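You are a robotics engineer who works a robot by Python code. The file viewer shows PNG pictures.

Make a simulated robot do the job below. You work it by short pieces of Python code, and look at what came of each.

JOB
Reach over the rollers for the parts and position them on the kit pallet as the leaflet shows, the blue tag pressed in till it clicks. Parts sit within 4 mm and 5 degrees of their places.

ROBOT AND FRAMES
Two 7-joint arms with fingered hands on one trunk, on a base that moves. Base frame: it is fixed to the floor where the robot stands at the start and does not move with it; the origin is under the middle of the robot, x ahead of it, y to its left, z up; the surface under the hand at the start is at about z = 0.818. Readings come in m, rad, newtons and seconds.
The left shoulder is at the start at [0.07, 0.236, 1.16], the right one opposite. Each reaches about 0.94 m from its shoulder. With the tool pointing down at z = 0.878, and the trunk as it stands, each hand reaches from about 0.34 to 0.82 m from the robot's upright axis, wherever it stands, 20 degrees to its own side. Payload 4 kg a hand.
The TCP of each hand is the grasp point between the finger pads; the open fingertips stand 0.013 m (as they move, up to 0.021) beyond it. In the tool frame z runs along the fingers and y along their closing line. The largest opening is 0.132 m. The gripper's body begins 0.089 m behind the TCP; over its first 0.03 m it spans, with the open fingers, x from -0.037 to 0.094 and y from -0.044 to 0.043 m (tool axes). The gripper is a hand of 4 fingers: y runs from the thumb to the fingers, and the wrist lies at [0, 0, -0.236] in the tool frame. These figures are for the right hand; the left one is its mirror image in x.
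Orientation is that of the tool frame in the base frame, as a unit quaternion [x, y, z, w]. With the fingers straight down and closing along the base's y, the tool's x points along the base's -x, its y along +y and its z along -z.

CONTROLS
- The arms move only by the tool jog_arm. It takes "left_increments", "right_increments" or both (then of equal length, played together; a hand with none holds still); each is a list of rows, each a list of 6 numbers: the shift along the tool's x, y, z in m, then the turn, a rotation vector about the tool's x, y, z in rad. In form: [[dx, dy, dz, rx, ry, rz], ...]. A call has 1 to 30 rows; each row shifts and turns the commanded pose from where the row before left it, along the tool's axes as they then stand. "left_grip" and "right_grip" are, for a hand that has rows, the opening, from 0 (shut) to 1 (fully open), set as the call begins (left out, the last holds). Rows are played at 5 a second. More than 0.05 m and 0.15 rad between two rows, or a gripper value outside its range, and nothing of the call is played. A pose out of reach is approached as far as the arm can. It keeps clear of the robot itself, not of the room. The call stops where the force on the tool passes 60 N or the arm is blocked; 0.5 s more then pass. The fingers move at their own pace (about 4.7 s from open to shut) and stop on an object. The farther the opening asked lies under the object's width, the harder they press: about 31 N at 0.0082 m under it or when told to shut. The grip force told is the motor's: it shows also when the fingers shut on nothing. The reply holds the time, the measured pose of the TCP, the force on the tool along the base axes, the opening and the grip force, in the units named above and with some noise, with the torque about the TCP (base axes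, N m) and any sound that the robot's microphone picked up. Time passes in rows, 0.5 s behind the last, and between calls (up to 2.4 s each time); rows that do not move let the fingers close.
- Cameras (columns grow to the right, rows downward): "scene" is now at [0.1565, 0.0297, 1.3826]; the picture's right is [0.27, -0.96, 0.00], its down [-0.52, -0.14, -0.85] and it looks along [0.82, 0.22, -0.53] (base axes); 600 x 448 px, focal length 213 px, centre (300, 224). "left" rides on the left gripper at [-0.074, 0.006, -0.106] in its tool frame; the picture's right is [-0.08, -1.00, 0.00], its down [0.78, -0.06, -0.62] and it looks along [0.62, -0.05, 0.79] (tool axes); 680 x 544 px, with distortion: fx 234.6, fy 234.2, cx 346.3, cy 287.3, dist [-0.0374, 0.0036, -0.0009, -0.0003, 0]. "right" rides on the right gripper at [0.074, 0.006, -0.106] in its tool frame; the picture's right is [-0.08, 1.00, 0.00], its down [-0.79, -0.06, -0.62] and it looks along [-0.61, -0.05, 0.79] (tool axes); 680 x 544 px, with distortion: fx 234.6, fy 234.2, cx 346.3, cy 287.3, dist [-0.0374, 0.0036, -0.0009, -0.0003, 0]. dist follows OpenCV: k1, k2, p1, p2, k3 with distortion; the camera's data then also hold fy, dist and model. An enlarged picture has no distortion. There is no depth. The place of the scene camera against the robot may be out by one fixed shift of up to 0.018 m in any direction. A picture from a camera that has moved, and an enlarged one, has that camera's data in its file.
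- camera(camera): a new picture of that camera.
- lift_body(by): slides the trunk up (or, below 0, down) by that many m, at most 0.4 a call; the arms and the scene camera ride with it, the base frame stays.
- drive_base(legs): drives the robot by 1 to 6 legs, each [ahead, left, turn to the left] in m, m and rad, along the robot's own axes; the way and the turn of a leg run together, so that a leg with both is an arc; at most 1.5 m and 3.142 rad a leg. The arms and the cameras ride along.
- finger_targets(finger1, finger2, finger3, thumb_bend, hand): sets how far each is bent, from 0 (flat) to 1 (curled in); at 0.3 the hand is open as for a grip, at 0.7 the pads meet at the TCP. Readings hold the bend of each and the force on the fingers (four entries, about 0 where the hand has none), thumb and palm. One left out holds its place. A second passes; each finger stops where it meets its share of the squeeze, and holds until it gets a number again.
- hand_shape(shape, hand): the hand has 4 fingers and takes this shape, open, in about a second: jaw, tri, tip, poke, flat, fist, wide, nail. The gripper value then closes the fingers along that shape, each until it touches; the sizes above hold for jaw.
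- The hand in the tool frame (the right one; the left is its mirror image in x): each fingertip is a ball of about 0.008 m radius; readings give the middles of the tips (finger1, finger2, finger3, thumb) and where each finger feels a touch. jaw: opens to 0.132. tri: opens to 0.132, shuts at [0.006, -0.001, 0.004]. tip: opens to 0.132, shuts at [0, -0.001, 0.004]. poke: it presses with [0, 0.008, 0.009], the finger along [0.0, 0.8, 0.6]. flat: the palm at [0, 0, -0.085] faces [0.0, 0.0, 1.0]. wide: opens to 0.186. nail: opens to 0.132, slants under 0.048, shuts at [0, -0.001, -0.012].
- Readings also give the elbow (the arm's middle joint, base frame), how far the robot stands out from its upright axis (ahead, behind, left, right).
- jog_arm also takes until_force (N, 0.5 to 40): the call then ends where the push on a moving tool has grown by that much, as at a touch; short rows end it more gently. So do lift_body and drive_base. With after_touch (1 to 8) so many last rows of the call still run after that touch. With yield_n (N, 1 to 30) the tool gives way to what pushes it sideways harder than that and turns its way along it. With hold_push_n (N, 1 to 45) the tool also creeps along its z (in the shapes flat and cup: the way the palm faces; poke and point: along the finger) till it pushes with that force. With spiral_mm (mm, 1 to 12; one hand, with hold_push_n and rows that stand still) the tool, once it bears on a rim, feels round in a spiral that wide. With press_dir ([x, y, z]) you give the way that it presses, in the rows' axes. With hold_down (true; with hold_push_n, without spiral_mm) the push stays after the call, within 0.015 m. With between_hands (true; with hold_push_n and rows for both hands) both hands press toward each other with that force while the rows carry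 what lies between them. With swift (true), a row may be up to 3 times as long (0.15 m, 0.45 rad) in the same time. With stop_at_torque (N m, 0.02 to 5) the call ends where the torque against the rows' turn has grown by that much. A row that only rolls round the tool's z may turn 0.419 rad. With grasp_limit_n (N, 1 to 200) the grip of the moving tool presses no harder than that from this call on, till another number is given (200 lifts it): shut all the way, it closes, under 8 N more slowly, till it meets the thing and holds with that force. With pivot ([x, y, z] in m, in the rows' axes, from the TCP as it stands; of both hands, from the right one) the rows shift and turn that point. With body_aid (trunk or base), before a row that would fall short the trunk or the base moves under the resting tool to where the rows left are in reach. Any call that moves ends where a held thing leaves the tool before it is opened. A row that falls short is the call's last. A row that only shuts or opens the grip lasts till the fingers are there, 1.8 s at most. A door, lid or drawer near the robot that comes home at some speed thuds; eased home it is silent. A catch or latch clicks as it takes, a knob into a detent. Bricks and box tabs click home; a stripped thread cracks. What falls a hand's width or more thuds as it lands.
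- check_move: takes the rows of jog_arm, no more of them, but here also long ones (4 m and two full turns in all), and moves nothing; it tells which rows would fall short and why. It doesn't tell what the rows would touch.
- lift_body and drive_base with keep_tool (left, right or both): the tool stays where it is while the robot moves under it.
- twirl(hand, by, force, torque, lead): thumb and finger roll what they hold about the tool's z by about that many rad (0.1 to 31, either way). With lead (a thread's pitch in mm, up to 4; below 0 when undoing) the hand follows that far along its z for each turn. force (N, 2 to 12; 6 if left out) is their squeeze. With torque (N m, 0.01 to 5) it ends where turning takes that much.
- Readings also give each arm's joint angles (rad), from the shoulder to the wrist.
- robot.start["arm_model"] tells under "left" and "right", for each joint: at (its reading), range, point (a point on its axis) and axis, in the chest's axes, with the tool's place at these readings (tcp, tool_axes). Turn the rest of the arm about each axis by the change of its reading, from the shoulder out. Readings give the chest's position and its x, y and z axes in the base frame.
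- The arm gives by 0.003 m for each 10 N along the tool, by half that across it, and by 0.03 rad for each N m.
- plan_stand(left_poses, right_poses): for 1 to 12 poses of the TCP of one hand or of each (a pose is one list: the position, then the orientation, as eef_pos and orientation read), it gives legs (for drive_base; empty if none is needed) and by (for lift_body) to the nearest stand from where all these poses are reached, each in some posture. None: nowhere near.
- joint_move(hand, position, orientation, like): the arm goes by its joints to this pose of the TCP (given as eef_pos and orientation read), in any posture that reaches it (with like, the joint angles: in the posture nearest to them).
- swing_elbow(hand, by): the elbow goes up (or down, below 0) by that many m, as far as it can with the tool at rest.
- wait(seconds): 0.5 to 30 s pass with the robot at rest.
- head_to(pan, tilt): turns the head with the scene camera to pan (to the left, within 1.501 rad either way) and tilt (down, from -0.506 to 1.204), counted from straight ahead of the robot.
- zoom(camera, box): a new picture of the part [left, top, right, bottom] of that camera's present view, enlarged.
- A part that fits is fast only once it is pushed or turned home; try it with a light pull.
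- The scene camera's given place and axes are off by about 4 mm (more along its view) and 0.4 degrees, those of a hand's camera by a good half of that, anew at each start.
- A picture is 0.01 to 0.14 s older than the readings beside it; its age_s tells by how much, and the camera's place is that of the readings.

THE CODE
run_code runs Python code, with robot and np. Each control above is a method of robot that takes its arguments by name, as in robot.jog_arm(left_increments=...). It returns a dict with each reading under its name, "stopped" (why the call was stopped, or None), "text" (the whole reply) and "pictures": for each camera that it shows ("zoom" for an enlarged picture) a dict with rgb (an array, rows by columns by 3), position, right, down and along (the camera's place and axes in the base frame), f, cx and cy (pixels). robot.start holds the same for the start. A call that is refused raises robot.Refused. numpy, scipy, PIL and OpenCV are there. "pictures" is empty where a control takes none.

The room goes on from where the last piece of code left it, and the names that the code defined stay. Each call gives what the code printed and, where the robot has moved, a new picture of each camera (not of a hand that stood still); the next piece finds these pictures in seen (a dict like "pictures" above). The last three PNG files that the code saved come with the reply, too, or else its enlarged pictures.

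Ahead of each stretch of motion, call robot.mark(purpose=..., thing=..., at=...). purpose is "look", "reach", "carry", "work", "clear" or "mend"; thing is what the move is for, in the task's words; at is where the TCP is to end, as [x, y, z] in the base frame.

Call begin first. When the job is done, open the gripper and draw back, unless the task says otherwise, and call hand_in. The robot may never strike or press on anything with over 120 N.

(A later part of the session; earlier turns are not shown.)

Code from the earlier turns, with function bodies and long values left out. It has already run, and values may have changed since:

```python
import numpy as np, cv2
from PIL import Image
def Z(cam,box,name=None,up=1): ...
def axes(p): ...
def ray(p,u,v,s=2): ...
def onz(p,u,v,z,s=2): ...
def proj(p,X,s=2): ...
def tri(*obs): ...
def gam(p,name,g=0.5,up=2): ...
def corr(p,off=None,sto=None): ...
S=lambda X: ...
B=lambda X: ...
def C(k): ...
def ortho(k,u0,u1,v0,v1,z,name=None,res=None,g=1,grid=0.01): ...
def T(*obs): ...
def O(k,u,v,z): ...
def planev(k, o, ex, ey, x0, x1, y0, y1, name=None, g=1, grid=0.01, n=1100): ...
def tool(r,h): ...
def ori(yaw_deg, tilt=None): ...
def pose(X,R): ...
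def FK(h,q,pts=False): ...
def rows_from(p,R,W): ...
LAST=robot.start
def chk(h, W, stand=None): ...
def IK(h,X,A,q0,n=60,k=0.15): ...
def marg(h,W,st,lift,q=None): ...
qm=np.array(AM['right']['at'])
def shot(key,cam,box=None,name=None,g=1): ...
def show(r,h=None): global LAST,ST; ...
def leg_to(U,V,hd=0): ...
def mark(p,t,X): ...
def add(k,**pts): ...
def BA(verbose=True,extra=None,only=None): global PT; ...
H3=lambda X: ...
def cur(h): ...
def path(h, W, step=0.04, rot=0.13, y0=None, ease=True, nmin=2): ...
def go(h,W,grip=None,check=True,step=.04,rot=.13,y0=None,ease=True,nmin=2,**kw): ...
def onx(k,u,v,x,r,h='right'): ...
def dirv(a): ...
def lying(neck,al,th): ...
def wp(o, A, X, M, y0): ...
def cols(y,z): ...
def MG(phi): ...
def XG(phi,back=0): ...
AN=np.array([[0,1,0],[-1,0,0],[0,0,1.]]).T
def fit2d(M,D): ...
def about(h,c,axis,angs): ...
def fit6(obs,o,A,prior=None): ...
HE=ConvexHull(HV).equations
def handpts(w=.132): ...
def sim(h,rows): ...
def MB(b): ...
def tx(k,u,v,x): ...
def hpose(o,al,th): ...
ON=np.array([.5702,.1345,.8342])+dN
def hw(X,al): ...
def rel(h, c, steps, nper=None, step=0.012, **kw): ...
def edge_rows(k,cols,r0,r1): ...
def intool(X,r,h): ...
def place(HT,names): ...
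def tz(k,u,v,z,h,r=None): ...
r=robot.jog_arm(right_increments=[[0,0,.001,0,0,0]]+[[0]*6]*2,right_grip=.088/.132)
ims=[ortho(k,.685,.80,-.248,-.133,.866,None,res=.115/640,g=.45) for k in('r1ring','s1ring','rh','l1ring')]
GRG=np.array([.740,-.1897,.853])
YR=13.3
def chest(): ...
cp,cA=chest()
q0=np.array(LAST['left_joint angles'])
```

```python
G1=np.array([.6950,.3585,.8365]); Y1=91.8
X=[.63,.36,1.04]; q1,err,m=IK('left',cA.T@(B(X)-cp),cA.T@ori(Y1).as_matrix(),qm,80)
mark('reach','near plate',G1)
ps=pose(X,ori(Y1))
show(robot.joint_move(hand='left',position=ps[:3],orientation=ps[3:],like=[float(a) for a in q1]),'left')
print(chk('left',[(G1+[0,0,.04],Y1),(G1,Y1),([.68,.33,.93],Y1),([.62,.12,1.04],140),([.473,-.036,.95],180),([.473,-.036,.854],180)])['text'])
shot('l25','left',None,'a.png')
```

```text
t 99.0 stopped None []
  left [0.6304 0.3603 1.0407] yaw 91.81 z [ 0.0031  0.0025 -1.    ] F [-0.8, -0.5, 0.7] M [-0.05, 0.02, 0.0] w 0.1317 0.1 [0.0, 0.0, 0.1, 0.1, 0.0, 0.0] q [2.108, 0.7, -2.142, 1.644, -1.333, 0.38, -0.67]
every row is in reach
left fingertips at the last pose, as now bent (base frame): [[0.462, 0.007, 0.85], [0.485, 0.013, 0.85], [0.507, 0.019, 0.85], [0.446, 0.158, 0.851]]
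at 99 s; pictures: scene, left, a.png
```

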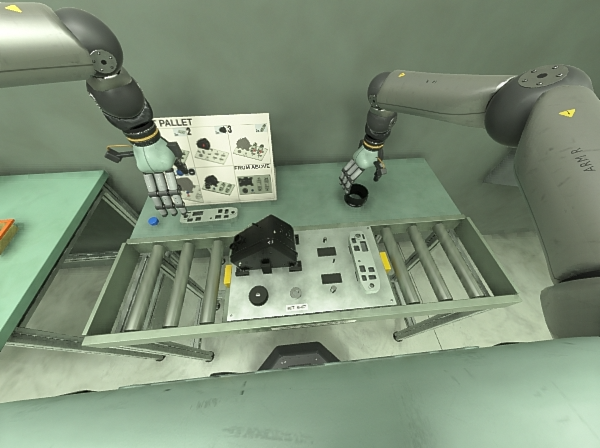

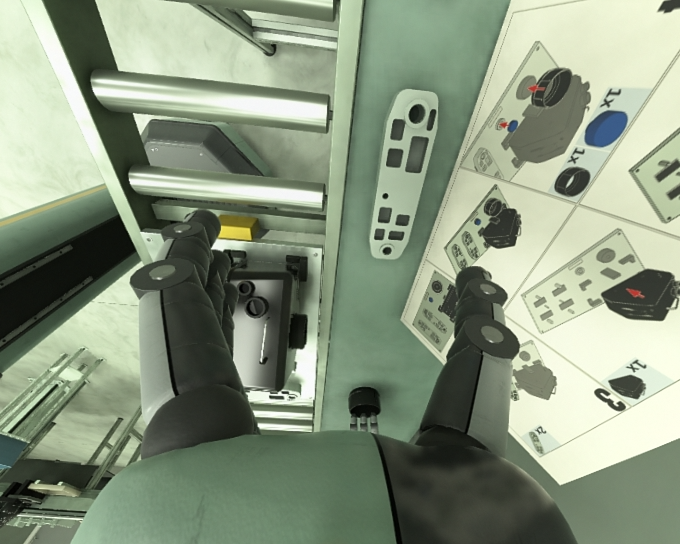

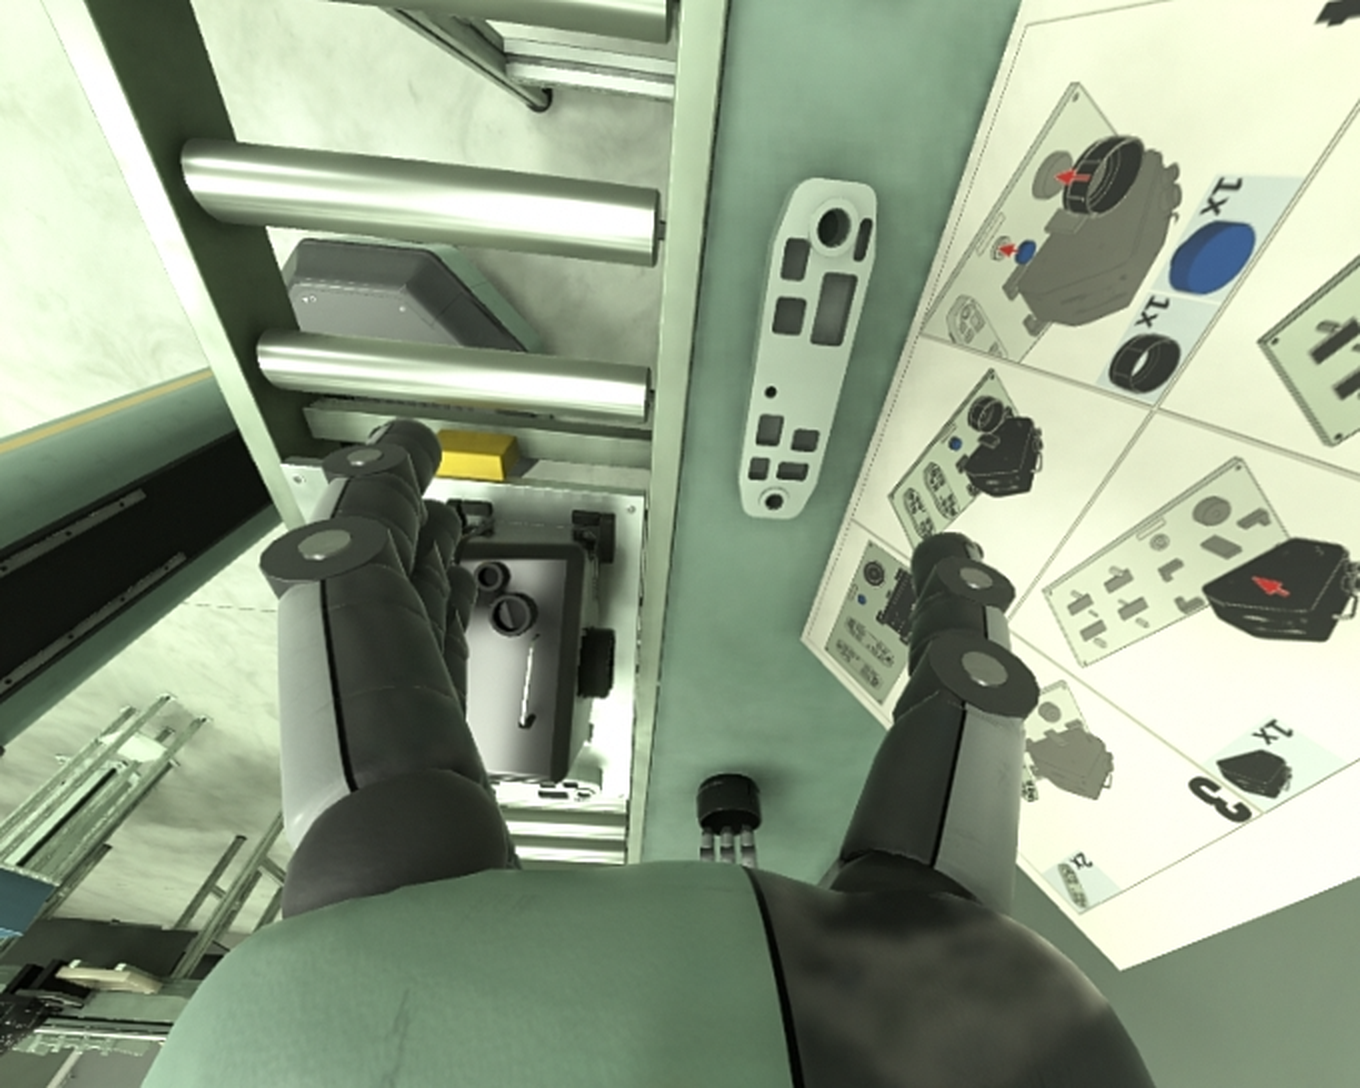

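```python
shot('l25p','left',[290,80,520,265],'a.png',1.3)
lo=np.array([.770,.54,.82]); ly=np.array([np.sin(np.radians(30)),0,np.cos(np.radians(30))])
shot('l25a','left',[470,35,650,205]); planev('l25a',lo,[0,-1,0],ly,0,.15,.0,.15,'b.png',grid=1)
shot('l25b','left',[412,262,468,310]); planev('l25b',lo,[0,-1,0],ly,.27,.34,.02,.08,'c.png',grid=1);
```

```text
at 99 s; pictures: a.png, b.png, c.png
```

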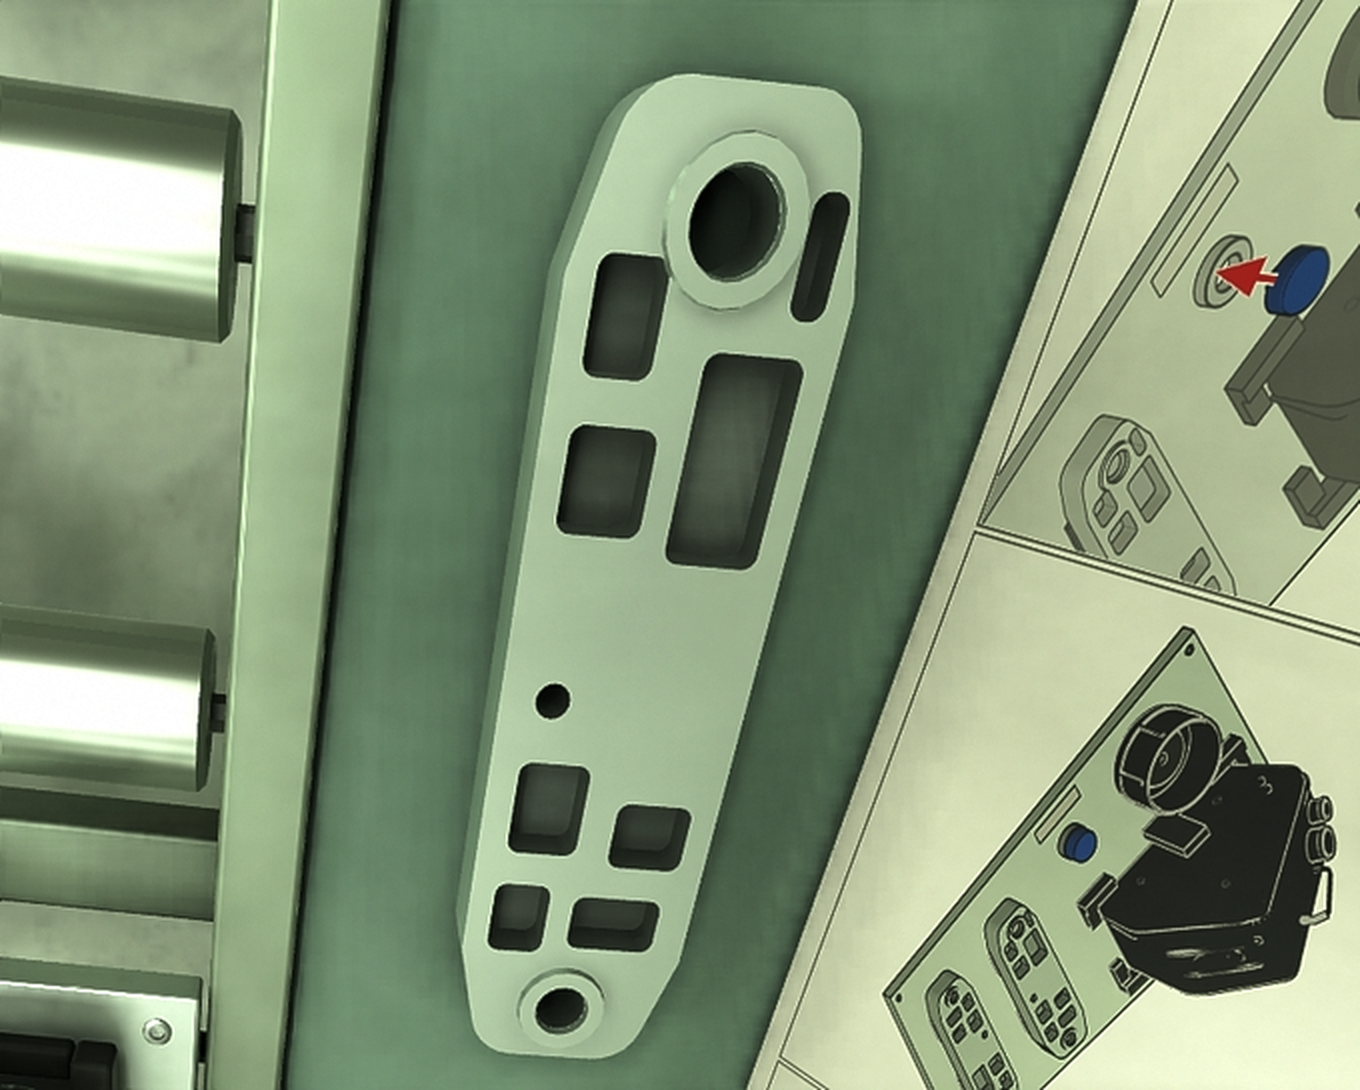

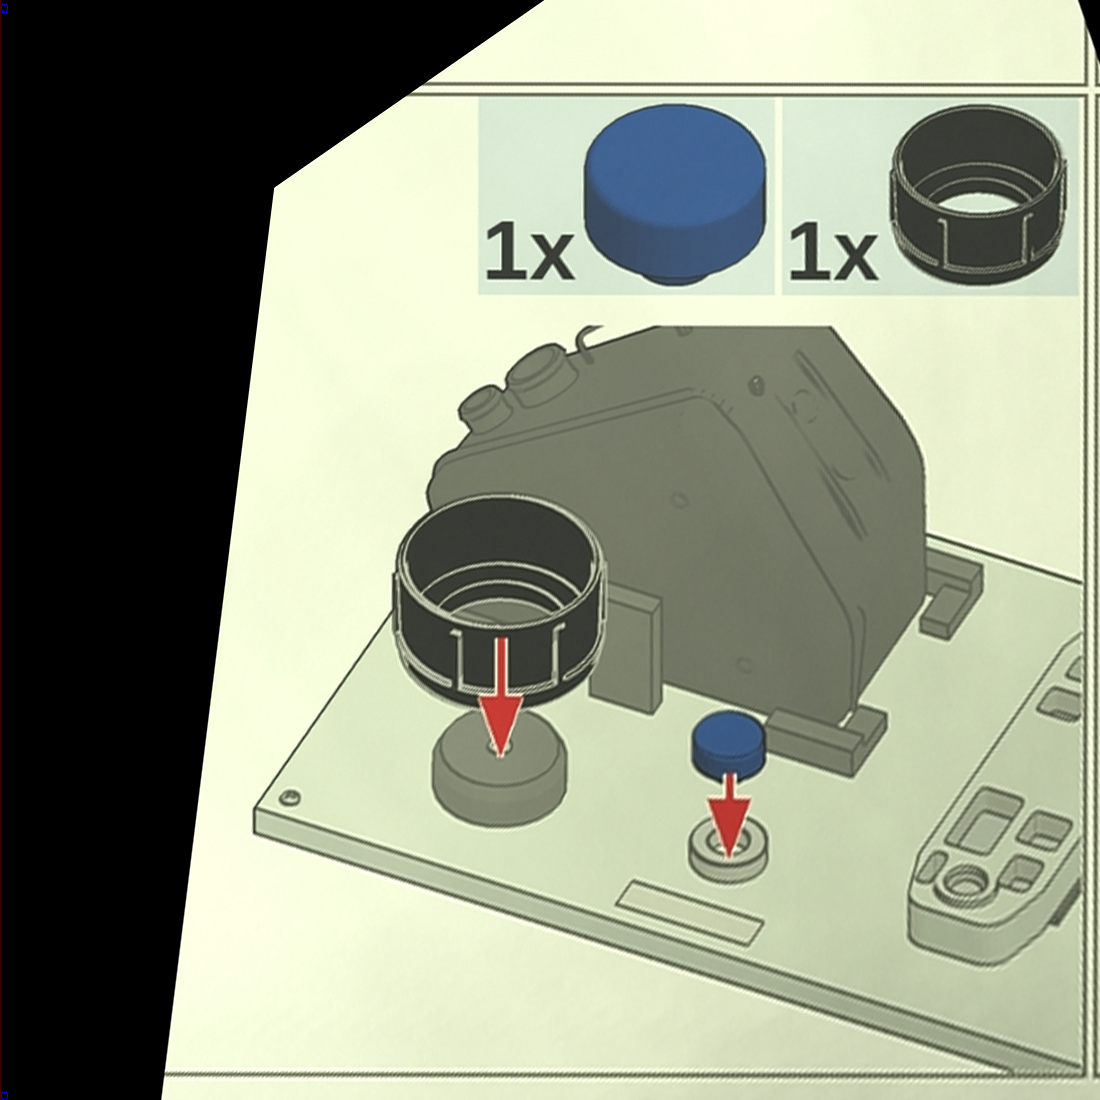

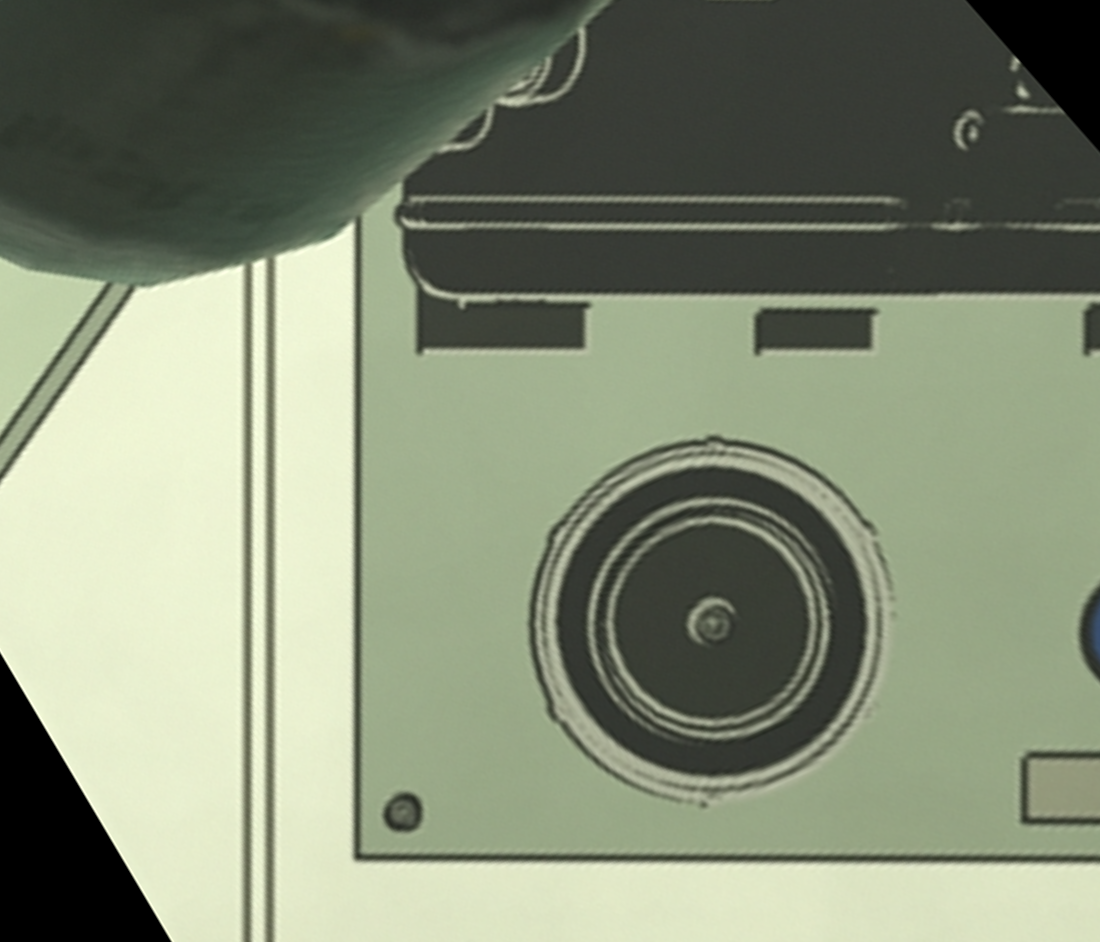

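```python
add('l25p',P1big=(738,222),P1mid=(553,701),P1sm=(562,1008),sFL=(157,1031))
BA(only=['P1big','P1mid','P1sm','tag','sock','boss','Anear','Afar'])
c1=(S(PT['P1big'])+S(PT['P1sm']))/2+[-.0016,.0026,0]; G1=np.array([c1[0]-.001,c1[1],.8365]); print(G1)
go('left',[(G1+[-.012,0,.09],Y1),(G1+[0,0,.035],Y1),(G1,Y1)],grip=.078/.132,step=.022)
r=robot.jog_arm(left_increments=[[0]*6]*4,left_grip=.043/.132); show(r,'left'); print(r['left_fingertips'])
GR1=LAST; shot('l26','left',[120,0,560,400],'a.png',1.3)
```

```text
cost 64.49802449904917 n 269
scene [-12.7458   6.4348   0.6187  -2.3721   0.5383  -4.2474]
left [ 0.096  -0.8044 -2.4759  1.0609 -1.0508 -0.5467]
right [-2.3197 -1.2257 -0.9841  0.1033 -1.2356  5.1302]
('left', 0) [ 0.29  0.11  0.48 -0.77  0.97 -0.67]
('left', 3) [ 0.22 -0.43 -0.21  2.66  0.3   0.89]
('left', 22) [-0.3   0.18  0.01 -0.8  -1.37  0.35]
('left', 37) [-0.2   0.05 -0.28 -0.19 -0.11 -0.59]
('right', 0) [-0.03  0.11 -0.59 -0.42  1.38 -0.26]
('right', 3) [ 0.13 -0.17  0.03  1.42 -0.29  0.67]
('right', 4) [-0.16 -0.29 -0.08  0.4  -0.2  -0.09]
('right', 7) [ 0.03  0.4   0.23 -1.38 -0.29  0.34]
('right', 22) [-0.24 -0.14  0.06  0.24 -0.34 -0.84]
('right', 27) [-0.03 -0.2   0.02  0.26 -0.03 -0.  ]
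('right', 32) [ 0.21  0.29  0.21 -0.51 -0.17  0.56]
('scene', 0) [-0.42  0.04 -1.05 -0.   -0.03 -0.48]
('scene', 3) [-0.26  0.08  0.32 -0.15  0.14 -0.22]
('scene', 7) [ 0.04  0.21  1.49  0.08 -0.02  0.2 ]
('scene', 22) [ 0.   -0.13 -0.71 -0.05  0.18  0.36]
('scene', 32) [-0.18  0.26  0.01  0.06 -0.26  0.01]
P1big [0.6967 0.4391 0.8444]
P1mid [0.6815 0.3505 0.842 ]
P1sm [0.6999 0.2743 0.8443]
tag [0.6922 0.5543 0.8407]
sock [0.3902 0.0718 0.8433]
boss [0.3924 0.1771 0.8539]
Anear [ 0.3905 -0.0361  0.8563]
Afar [ 0.5552 -0.0383  0.8563]
[0.6957 0.3593 0.8365]
rows 12
every row is in reach
t 101.8 stopped None [("left joints allow a turn about the tool's z of", [2.269, -4.014])]
  left [0.693  0.3569 0.8356] yaw 91.74 z [-0.0012  0.0016 -1.    ] F [0.7, 0.0, 0.5] M [-0.01, 0.01, -0.03] w 0.0772 0.1 [0.0, 0.0, 0.0, 0.0, 0.1, 0.0] q [1.648, 0.499, -2.185, 1.189, -1.049, 0.267, -0.803]
t 104.1 stopped None [('left_mean force', [0.56, -0.22, -0.03]), ('left_touch', [[-0.0234, 0.0262, 0.0059], [0.0002, 0.0252, 0.005], [0.0232, 0.0265, 0.0051], [0.0001, -0.0305, 0.0031]]), ('right_mean force', [0.03, 0.06, 0.18]), ("left joints allow a turn about the tool's z of", [2.269, -4.014])]
  left [0.6934 0.3572 0.8353] yaw 91.74 z [-0.0041  0.0019 -1.    ] F [0.1, -1.0, 0.4] M [-0.01, 0.0, 0.09] w 0.05 26.3 [9.3, 9.3, 9.4, 0.0, 27.7, 0.0] q [1.646, 0.497, -2.185, 1.183, -1.049, 0.269, -0.805]
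[[-0.0232, 0.0326, 0.0054], [0.0, 0.0326, 0.0045], [0.0226, 0.032, 0.0051], [0.0005, -0.0362, 0.0031]]
at 104 s; pictures: scene, left, a.png
```

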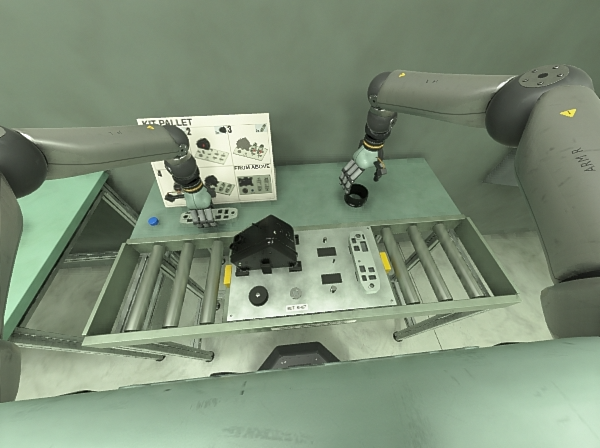

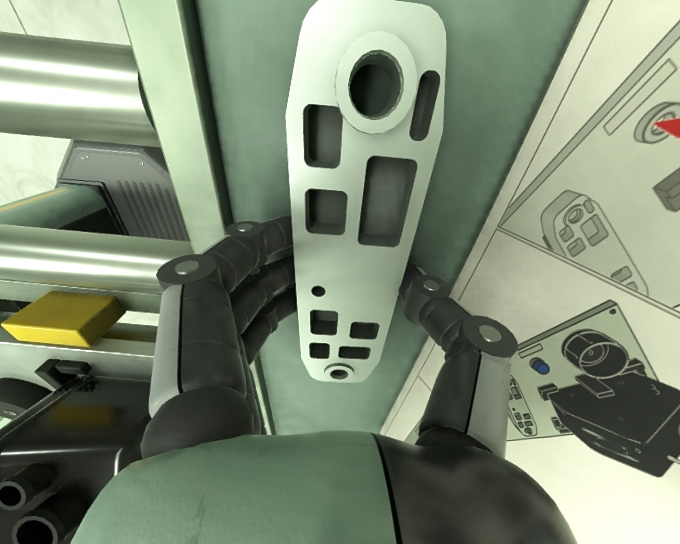

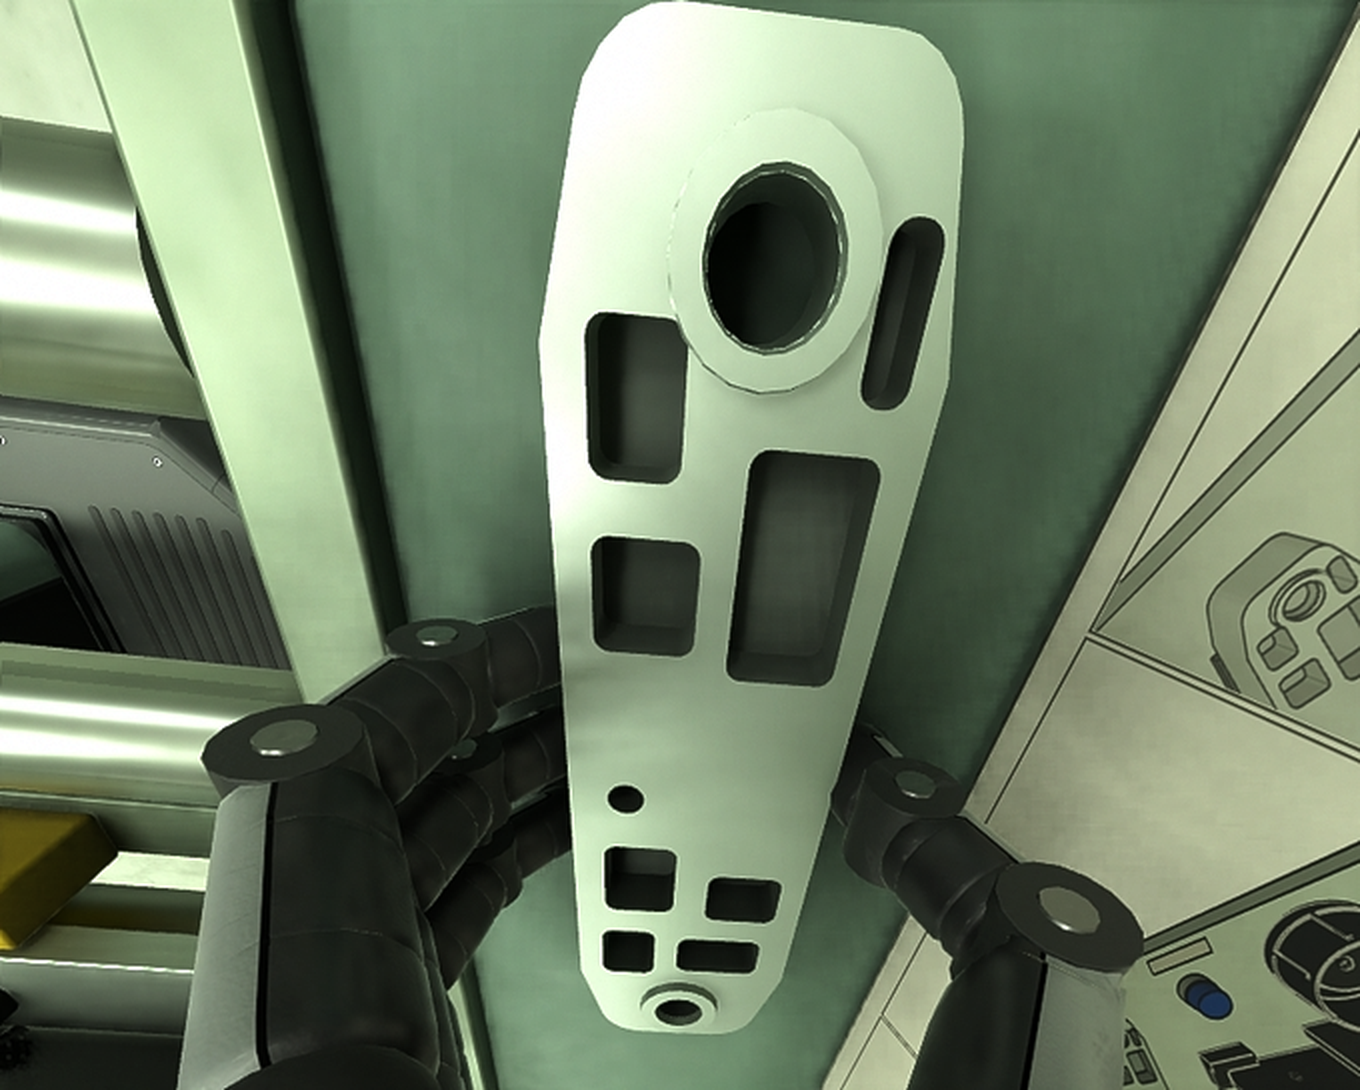

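```python
HT1={'sm':intool(O('l26',678,1011,.8444),GR1,'left'),'big':intool(O('l26',775,262,.8444),GR1,'left'),'mid':intool(O('l26',626,799,.842),GR1,'left')}; print(HT1)
yA,tA,e=place(HT1,('Afar','Anear','Amid')); yA%=360; print(yA,tA,e)
W=[([.69,.353,.86],92),([.665,.29,.98],104),([.60,.15,1.03],135),([.51,.0,1.02],172),(np.r_[tA+[.003,-.003],.95],yA),(np.r_[tA,.882],yA)]
rows=path('left',W,step=.028,rot=.11,y0=92)
PP=np.array([[x,y,z] for x in np.linspace(-.1,.1,11) for y in(-.028,.028) for z in(.017,-.009)])
def clr(h,rows,pts):
    return np.array([(((S(p+R.apply(pts))-ON)@AN)@HE[:,:3].T+HE[:,3]).max(1).min() for p,R in sim(h,rows)])
c=clr('left',rows,PP); c2=clr('left',rows,handpts(.056)*[-1,1,1])-.012; print(c,c2)
assert c.min()>.018 and c2.min()>.012
mark('carry','near plate',np.r_[tA,.853])
go('left',W,step=.028,rot=.11,y0=92)
shot('l27z','left',[325,40,425,120],'a.png')
shot('s27','scene',[285,215,395,310],'b.png')
shot('l27','left',[120,0,560,400],'c.png');
```

```text
{'sm': array([ 0.0829, -0.0013, -0.0093]), 'big': array([-0.0818, -0.0035, -0.0089]), 'mid': array([ 0.0065,  0.0145, -0.0067])}
179.97869285041534 [ 0.472  -0.0396] [[-0.2513 -0.0776]
 [-0.1879  0.016 ]
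 [ 0.4391  0.0616]]
[0.0949 0.0913 0.0866 0.0827 0.0784 0.0762 0.0713 0.0641 0.0566 0.0487 0.0405 0.0294 0.0135 0.013  0.0126 0.0113 0.0202 0.0499 0.0749 0.0871 0.0857 0.0775
 0.077  0.0747 0.0721 0.0703] [0.065  0.0567 0.068  0.0628 0.0617 0.0578 0.0581 0.0531 0.0456 0.0362 0.0251 0.0157 0.0132 0.0216 0.0138 0.021  0.0359 0.0506 0.0645 0.0753 0.0811 0.0808
 0.0717 0.0584 0.0514 0.0494]
Traceback (most recent call last):
  File "code69", line 10, in <module>
    assert c.min()>.018 and c2.min()>.012
           ^^^^^^^^^^^^^^^^^^^^^^^^^^^^^^
AssertionError
at 104 s; pictures: none, as the robot has not moved
```

```python
W=[([.69,.353,.86],92),([.67,.29,.99],104),([.61,.15,1.05],135),([.515,.0,1.035],172),(np.r_[tA+[.003,-.003],.95],yA),(np.r_[tA,.880],yA)]
rows=path('left',W,step=.028,rot=.11,y0=92)
c=clr('left',rows,PP); c2=clr('left',rows,handpts(.056)*[-1,1,1])-.012; print(c.min(),c2.min())
assert c.min()>.018 and c2.min()>.012
mark('carry','near plate',np.r_[tA,.853])
go('left',W,step=.028,rot=.11,y0=92)
shot('l27z','left',[325,40,425,120],'a.png')
shot('s27','scene',[285,215,395,310],'b.png')
shot('l27','left',[120,0,560,400],'c.png');
```

```text
0.023493465103352706 0.027952417639038173
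rows 27
every row is in reach
t 110.0 stopped None [('left_touch', [[-0.0225, 0.026, 0.0057], [-0.0002, 0.0261, 0.0051], [0.0233, 0.0258, 0.005], [0.0005, -0.0303, 0.0034]]), ("left joints allow a turn about the tool's z of", [2.269, -1.222])]
  left [ 0.4744 -0.0377  0.8827] yaw 179.82 z [-0.0045 -0.0034 -1.    ] F [-0.7, 0.6, -4.9] M [-0.02, -0.03, -0.03] w 0.05 26.9 [9.0, 9.0, 9.1, 0.1, 27.0, 0.0] q [1.752, -0.175, -1.998, 1.635, -1.098, 0.148, 1.801]
at 110 s; pictures: scene, left, a.png, b.png, c.png
```

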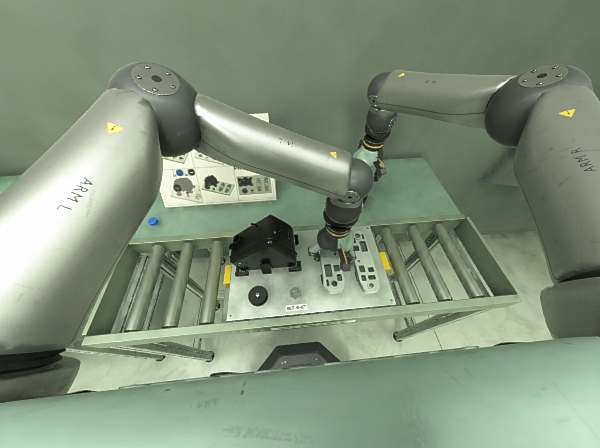

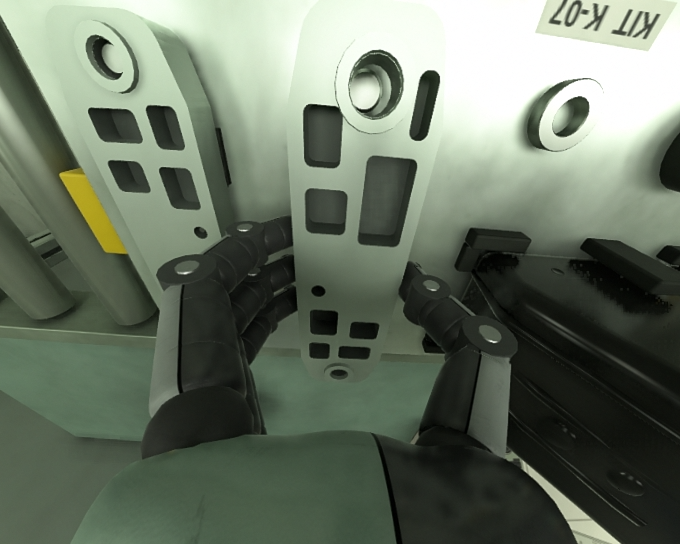

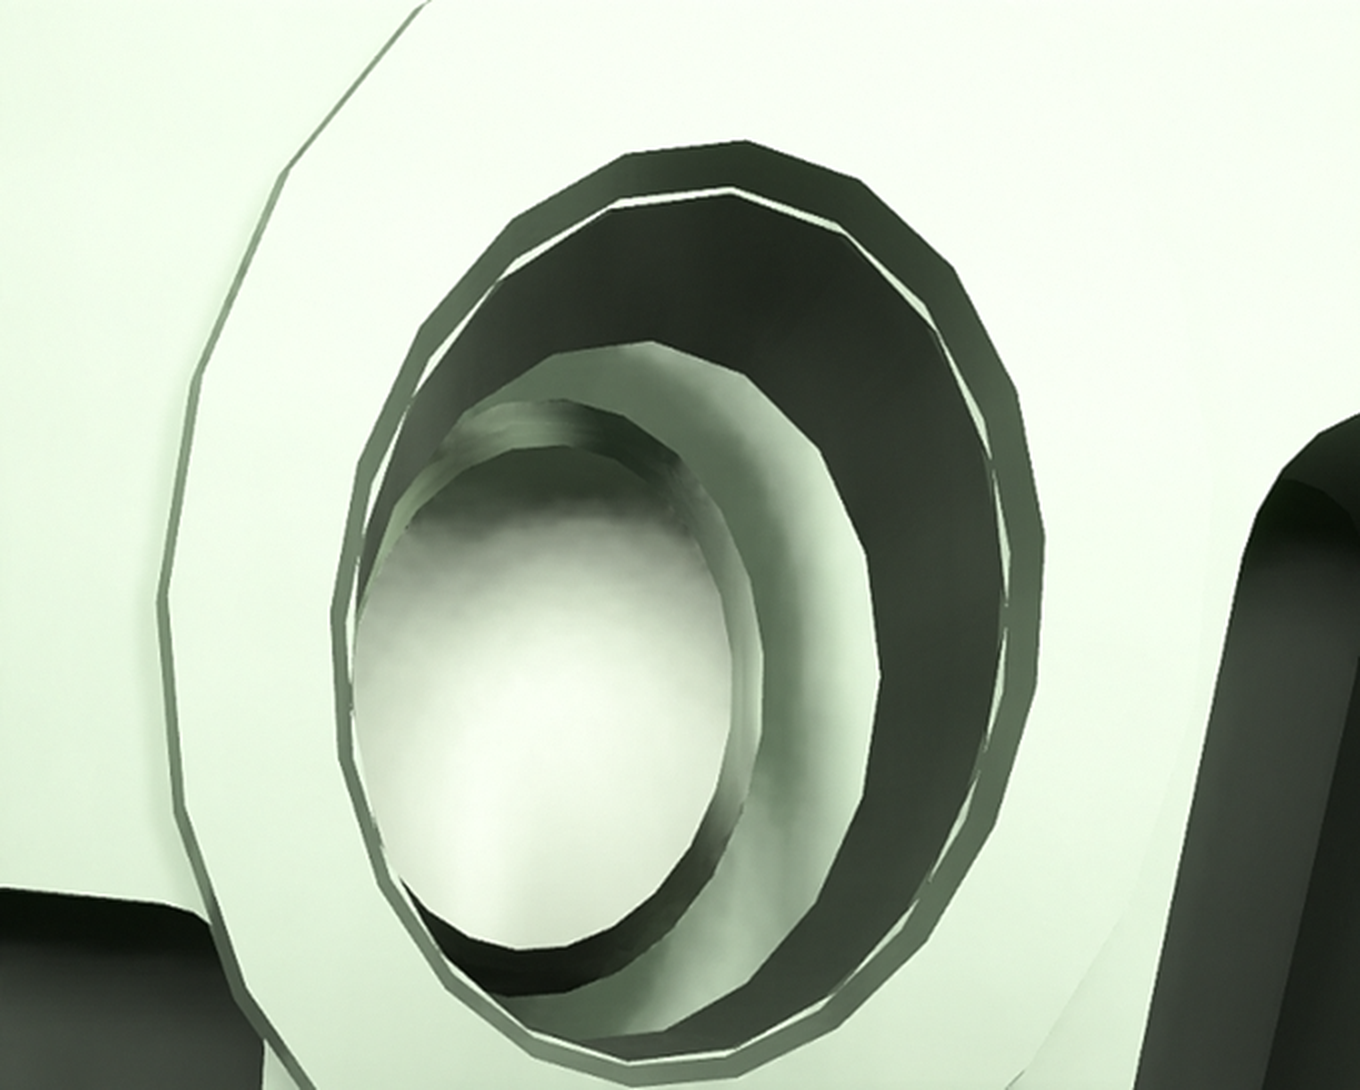

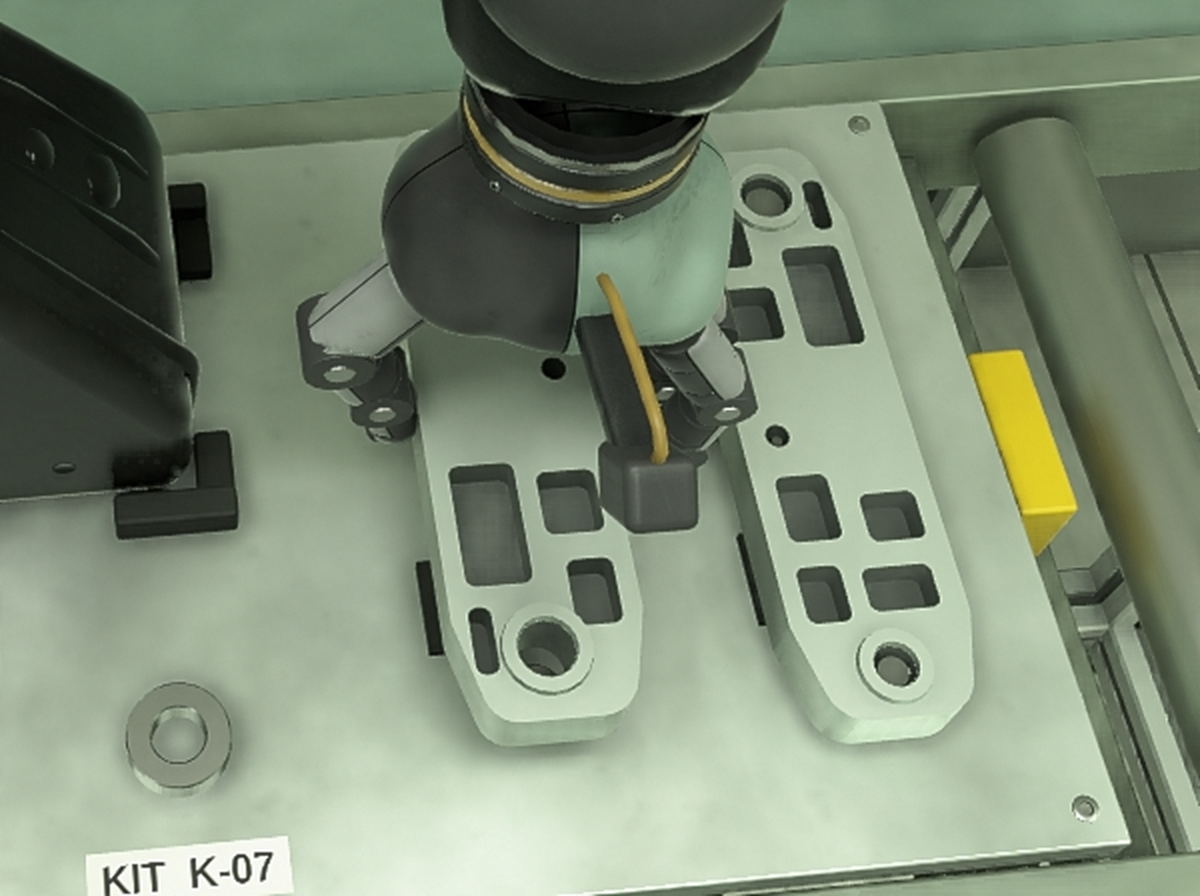

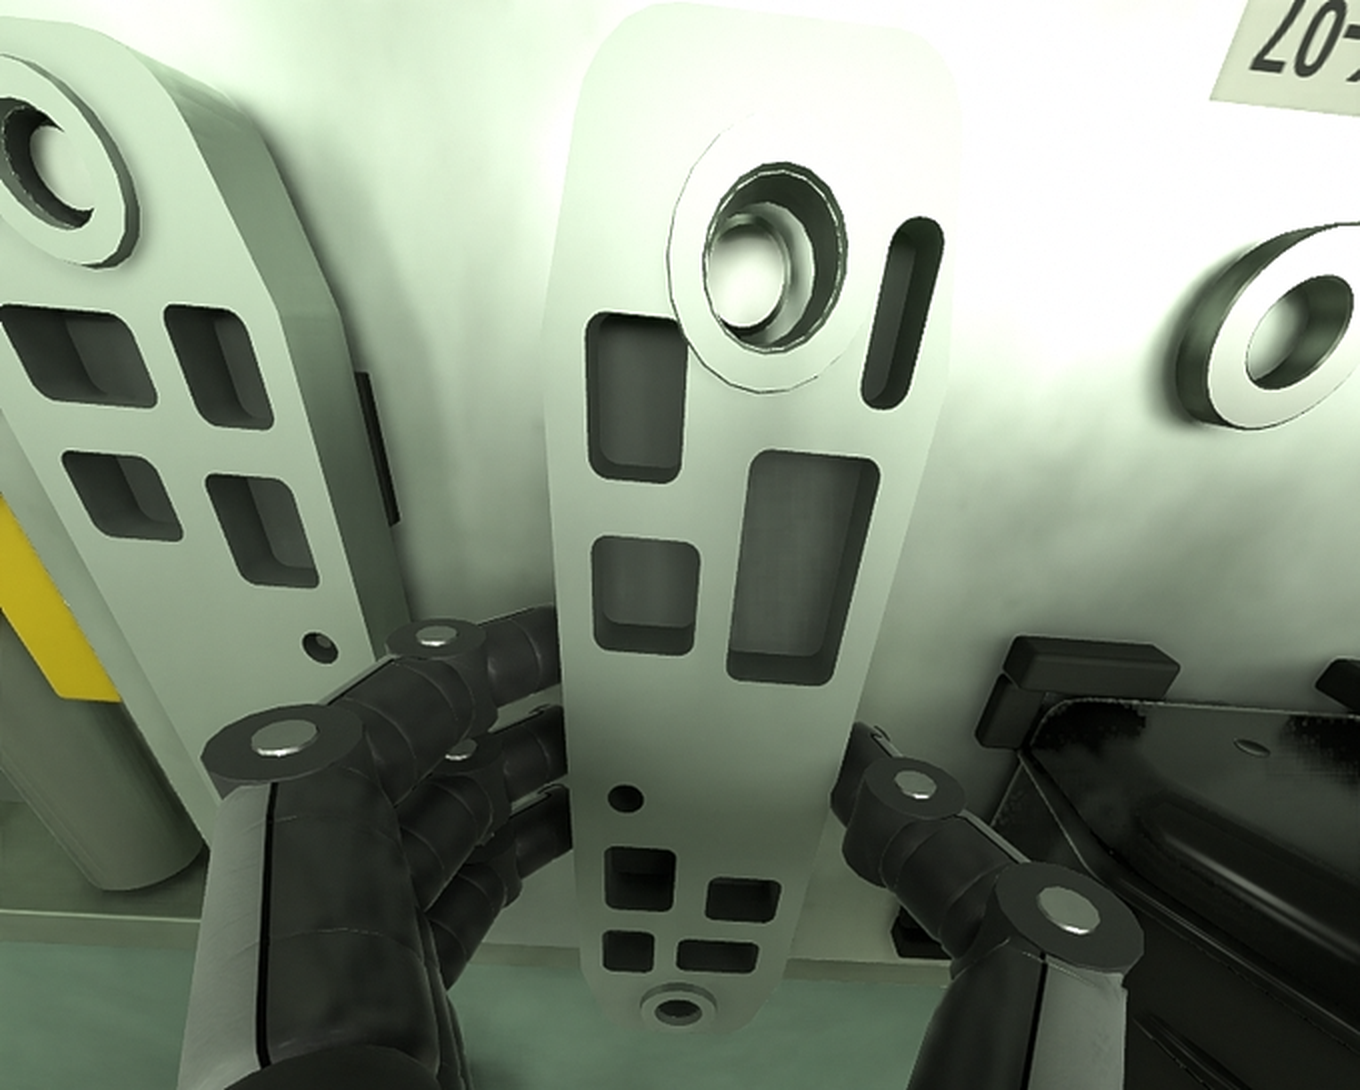

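```python
add('l27z',Anear=(543,697),H1big=(688,620))
add('l27',H1mid=(626,799),sock=(1300,331),lab1=(1210,99),PBmid=(319,648))
add('s27',H1big=(548,646),H1mid=(554,368),sock=(178,733),lab1=(289,836),sNR=(1085,808),sFR=(860,125),PBmid=(777,435))
BA(only=['H1big','Anear','H1mid','Amid','PBmid','Bmid','sock'])
hb=S(PT['H1big']); print(hb-S(PT['Anear']),S(PT['H1mid']-PT['Amid']),O('l27',678,1011,hb[2])-S(PT['Afar']))
print(O('l27z',543,697,.8563)-O('l27z',610,690,hb[2]-.025))
```

```text
cost 71.90403022557634 n 286
scene [-12.3065   5.9977   1.0723  -2.6649   0.0972  -3.8505]
left [ 0.7853 -1.4694 -2.9234  0.1933 -1.729  -0.7928]
right [-2.4008 -1.2097 -0.7429  0.2819 -1.2285  5.3789]
('left', 0) [ 0.1   0.26  0.42 -0.8   0.89 -0.72]
('left', 3) [ 0.17 -0.41 -0.25  2.67  0.13  0.82]
('left', 22) [-0.32  0.21  0.01 -0.77 -1.39  0.49]
('left', 37) [-0.23  0.35 -0.09 -1.18 -0.28 -0.44]
('left', 40) [ 0.31 -0.56 -0.1   0.83  0.36 -0.22]
('right', 0) [ 0.    0.22 -0.45 -0.58  1.58 -0.24]
('right', 3) [ 0.11 -0.14  0.08  1.17 -0.45  0.91]
('right', 4) [-0.12 -0.4  -0.11  0.53 -0.15 -0.08]
('right', 7) [ 0.09  0.39  0.2  -1.31 -0.14  0.43]
('right', 22) [-0.31 -0.26  0.03  0.47 -0.42 -1.22]
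('right', 27) [-0.06 -0.29 -0.09  0.41 -0.1   0.02]
('right', 32) [ 0.19  0.46  0.29 -0.72 -0.18  0.53]
('scene', 0) [-0.46  0.17 -0.95  0.04  0.17 -0.47]
('scene', 3) [-0.24  0.1   0.29 -0.14  0.15 -0.21]
('scene', 7) [ 0.06  0.23  1.4   0.09 -0.03  0.21]
('scene', 22) [ 0.04 -0.14 -0.8  -0.06  0.18  0.36]
('scene', 32) [-0.13  0.18  0.07  0.07 -0.22  0.14]
('scene', 40) [-0.08 -0.11  0.08 -0.09 -0.24 -0.14]
H1big [ 0.3909 -0.0347  0.8911]
Anear [ 0.3908 -0.0364  0.8564]
H1mid [ 0.478  -0.0531  0.8907]
Amid [ 0.4785 -0.0543  0.8564]
PBmid [ 0.4624 -0.1261  0.8619]
Bmid [ 0.4625 -0.1272  0.8563]
sock [0.3906 0.0717 0.8437]
[0.0001 0.0016 0.0347] [-0.0004  0.0012  0.0344] [0.0009 0.0005 0.0348]
[-0.0002 -0.0016 -0.0098]
at 110 s; pictures: none, as the robot has not moved
```

```python
rel('left',cur('left')[0],[([-.0002,-.0012,-.008],[0,0,.3])],nper=[2])
shot('l28z','left',[325,40,425,120],'a.png');
```

```text
t 111.5 stopped None [('left_touch', [[-0.0228, 0.0255, 0.0051], [-0.0003, 0.026, 0.006], [0.0234, 0.0264, 0.0055], [-0.0003, -0.0302, 0.003]]), ("left joints allow a turn about the tool's z of", [2.269, -1.222])]
  left [ 0.4738 -0.0393  0.8729] yaw -179.84 z [-0.0042 -0.0015 -1.    ] F [0.4, 0.3, -4.0] M [0.01, -0.02, 0.03] w 0.0501 27.0 [9.0, 9.1, 9.0, 0.1, 26.8, 0.0] q [1.751, -0.187, -2.021, 1.623, -1.075, 0.15, 1.808]
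at 112 s; pictures: scene, left, a.png
```

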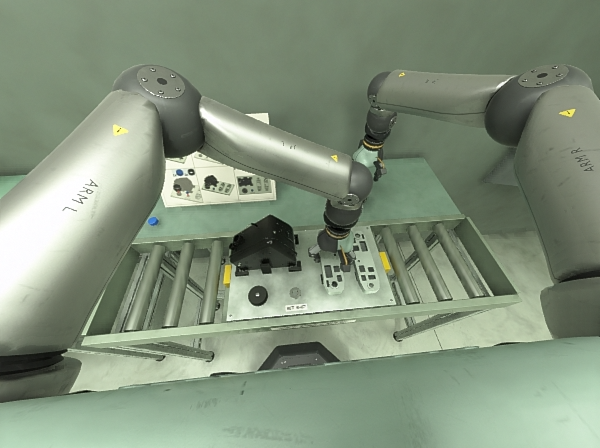

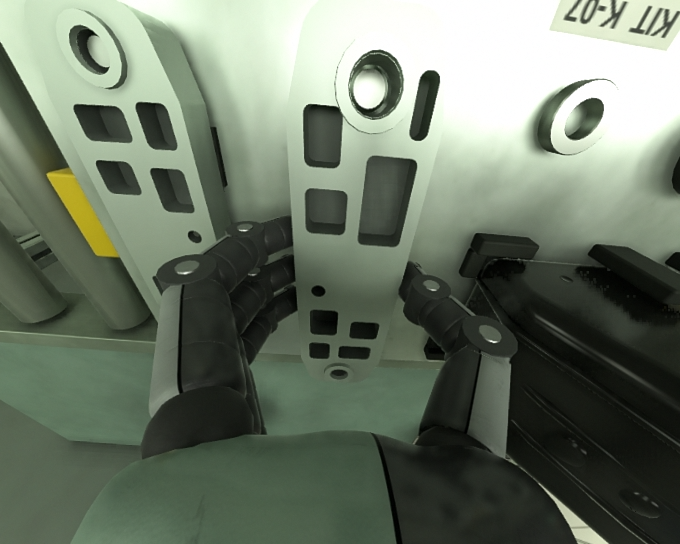

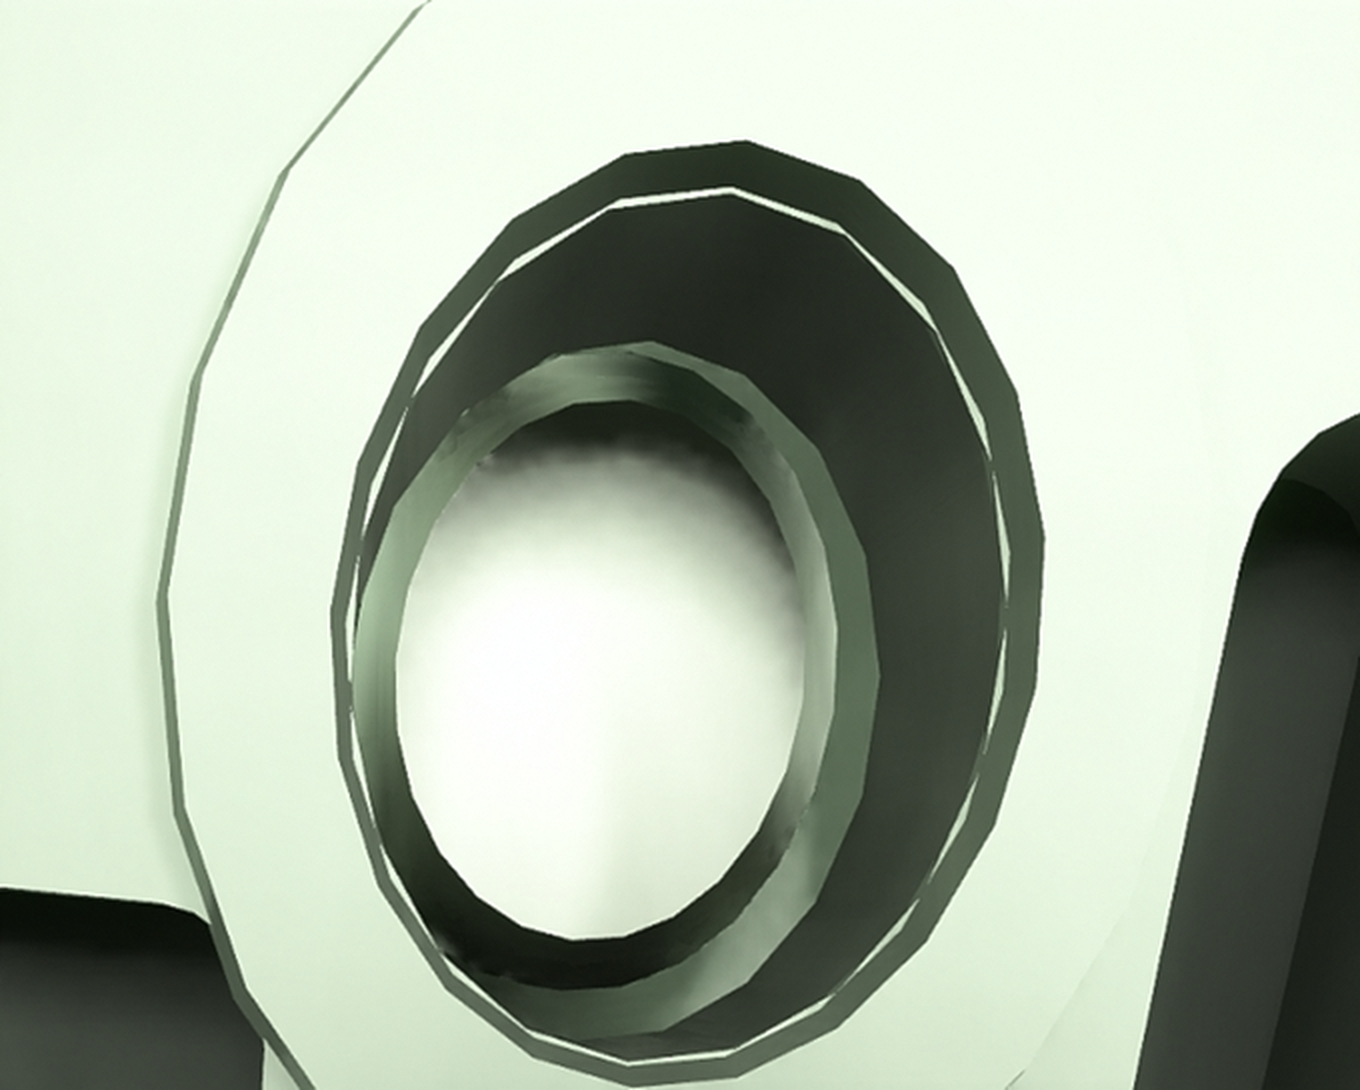

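```python
rel('left',cur('left')[0],[([-.0003,-.0002,-.006],[0,0,0]),([-.0003,-.0002,-.022],[0,0,0])],nper=[3,5],until_force=7)
shot('s29','scene',[285,215,395,310],'b.png');
```

```text
t 113.4 stopped None [('left_touch', [[-0.0221, 0.0269, 0.0052], [-0.0006, 0.0265, 0.0054], [0.023, 0.0258, 0.0048], [0.0002, -0.0307, 0.0035]]), ("left joints allow a turn about the tool's z of", [1.92, -1.396])]
  left [ 0.4738 -0.0419  0.8528] yaw -179.95 z [-0.0045 -0.0035 -1.    ] F [0.6, 0.7, -1.6] M [-0.03, 0.0, 0.02] w 0.0501 25.9 [8.9, 8.9, 8.9, 0.0, 27.3, 0.1] q [1.707, -0.202, -2.051, 1.593, -1.056, 0.12, 1.792]
at 113 s; pictures: scene, left, b.png
```

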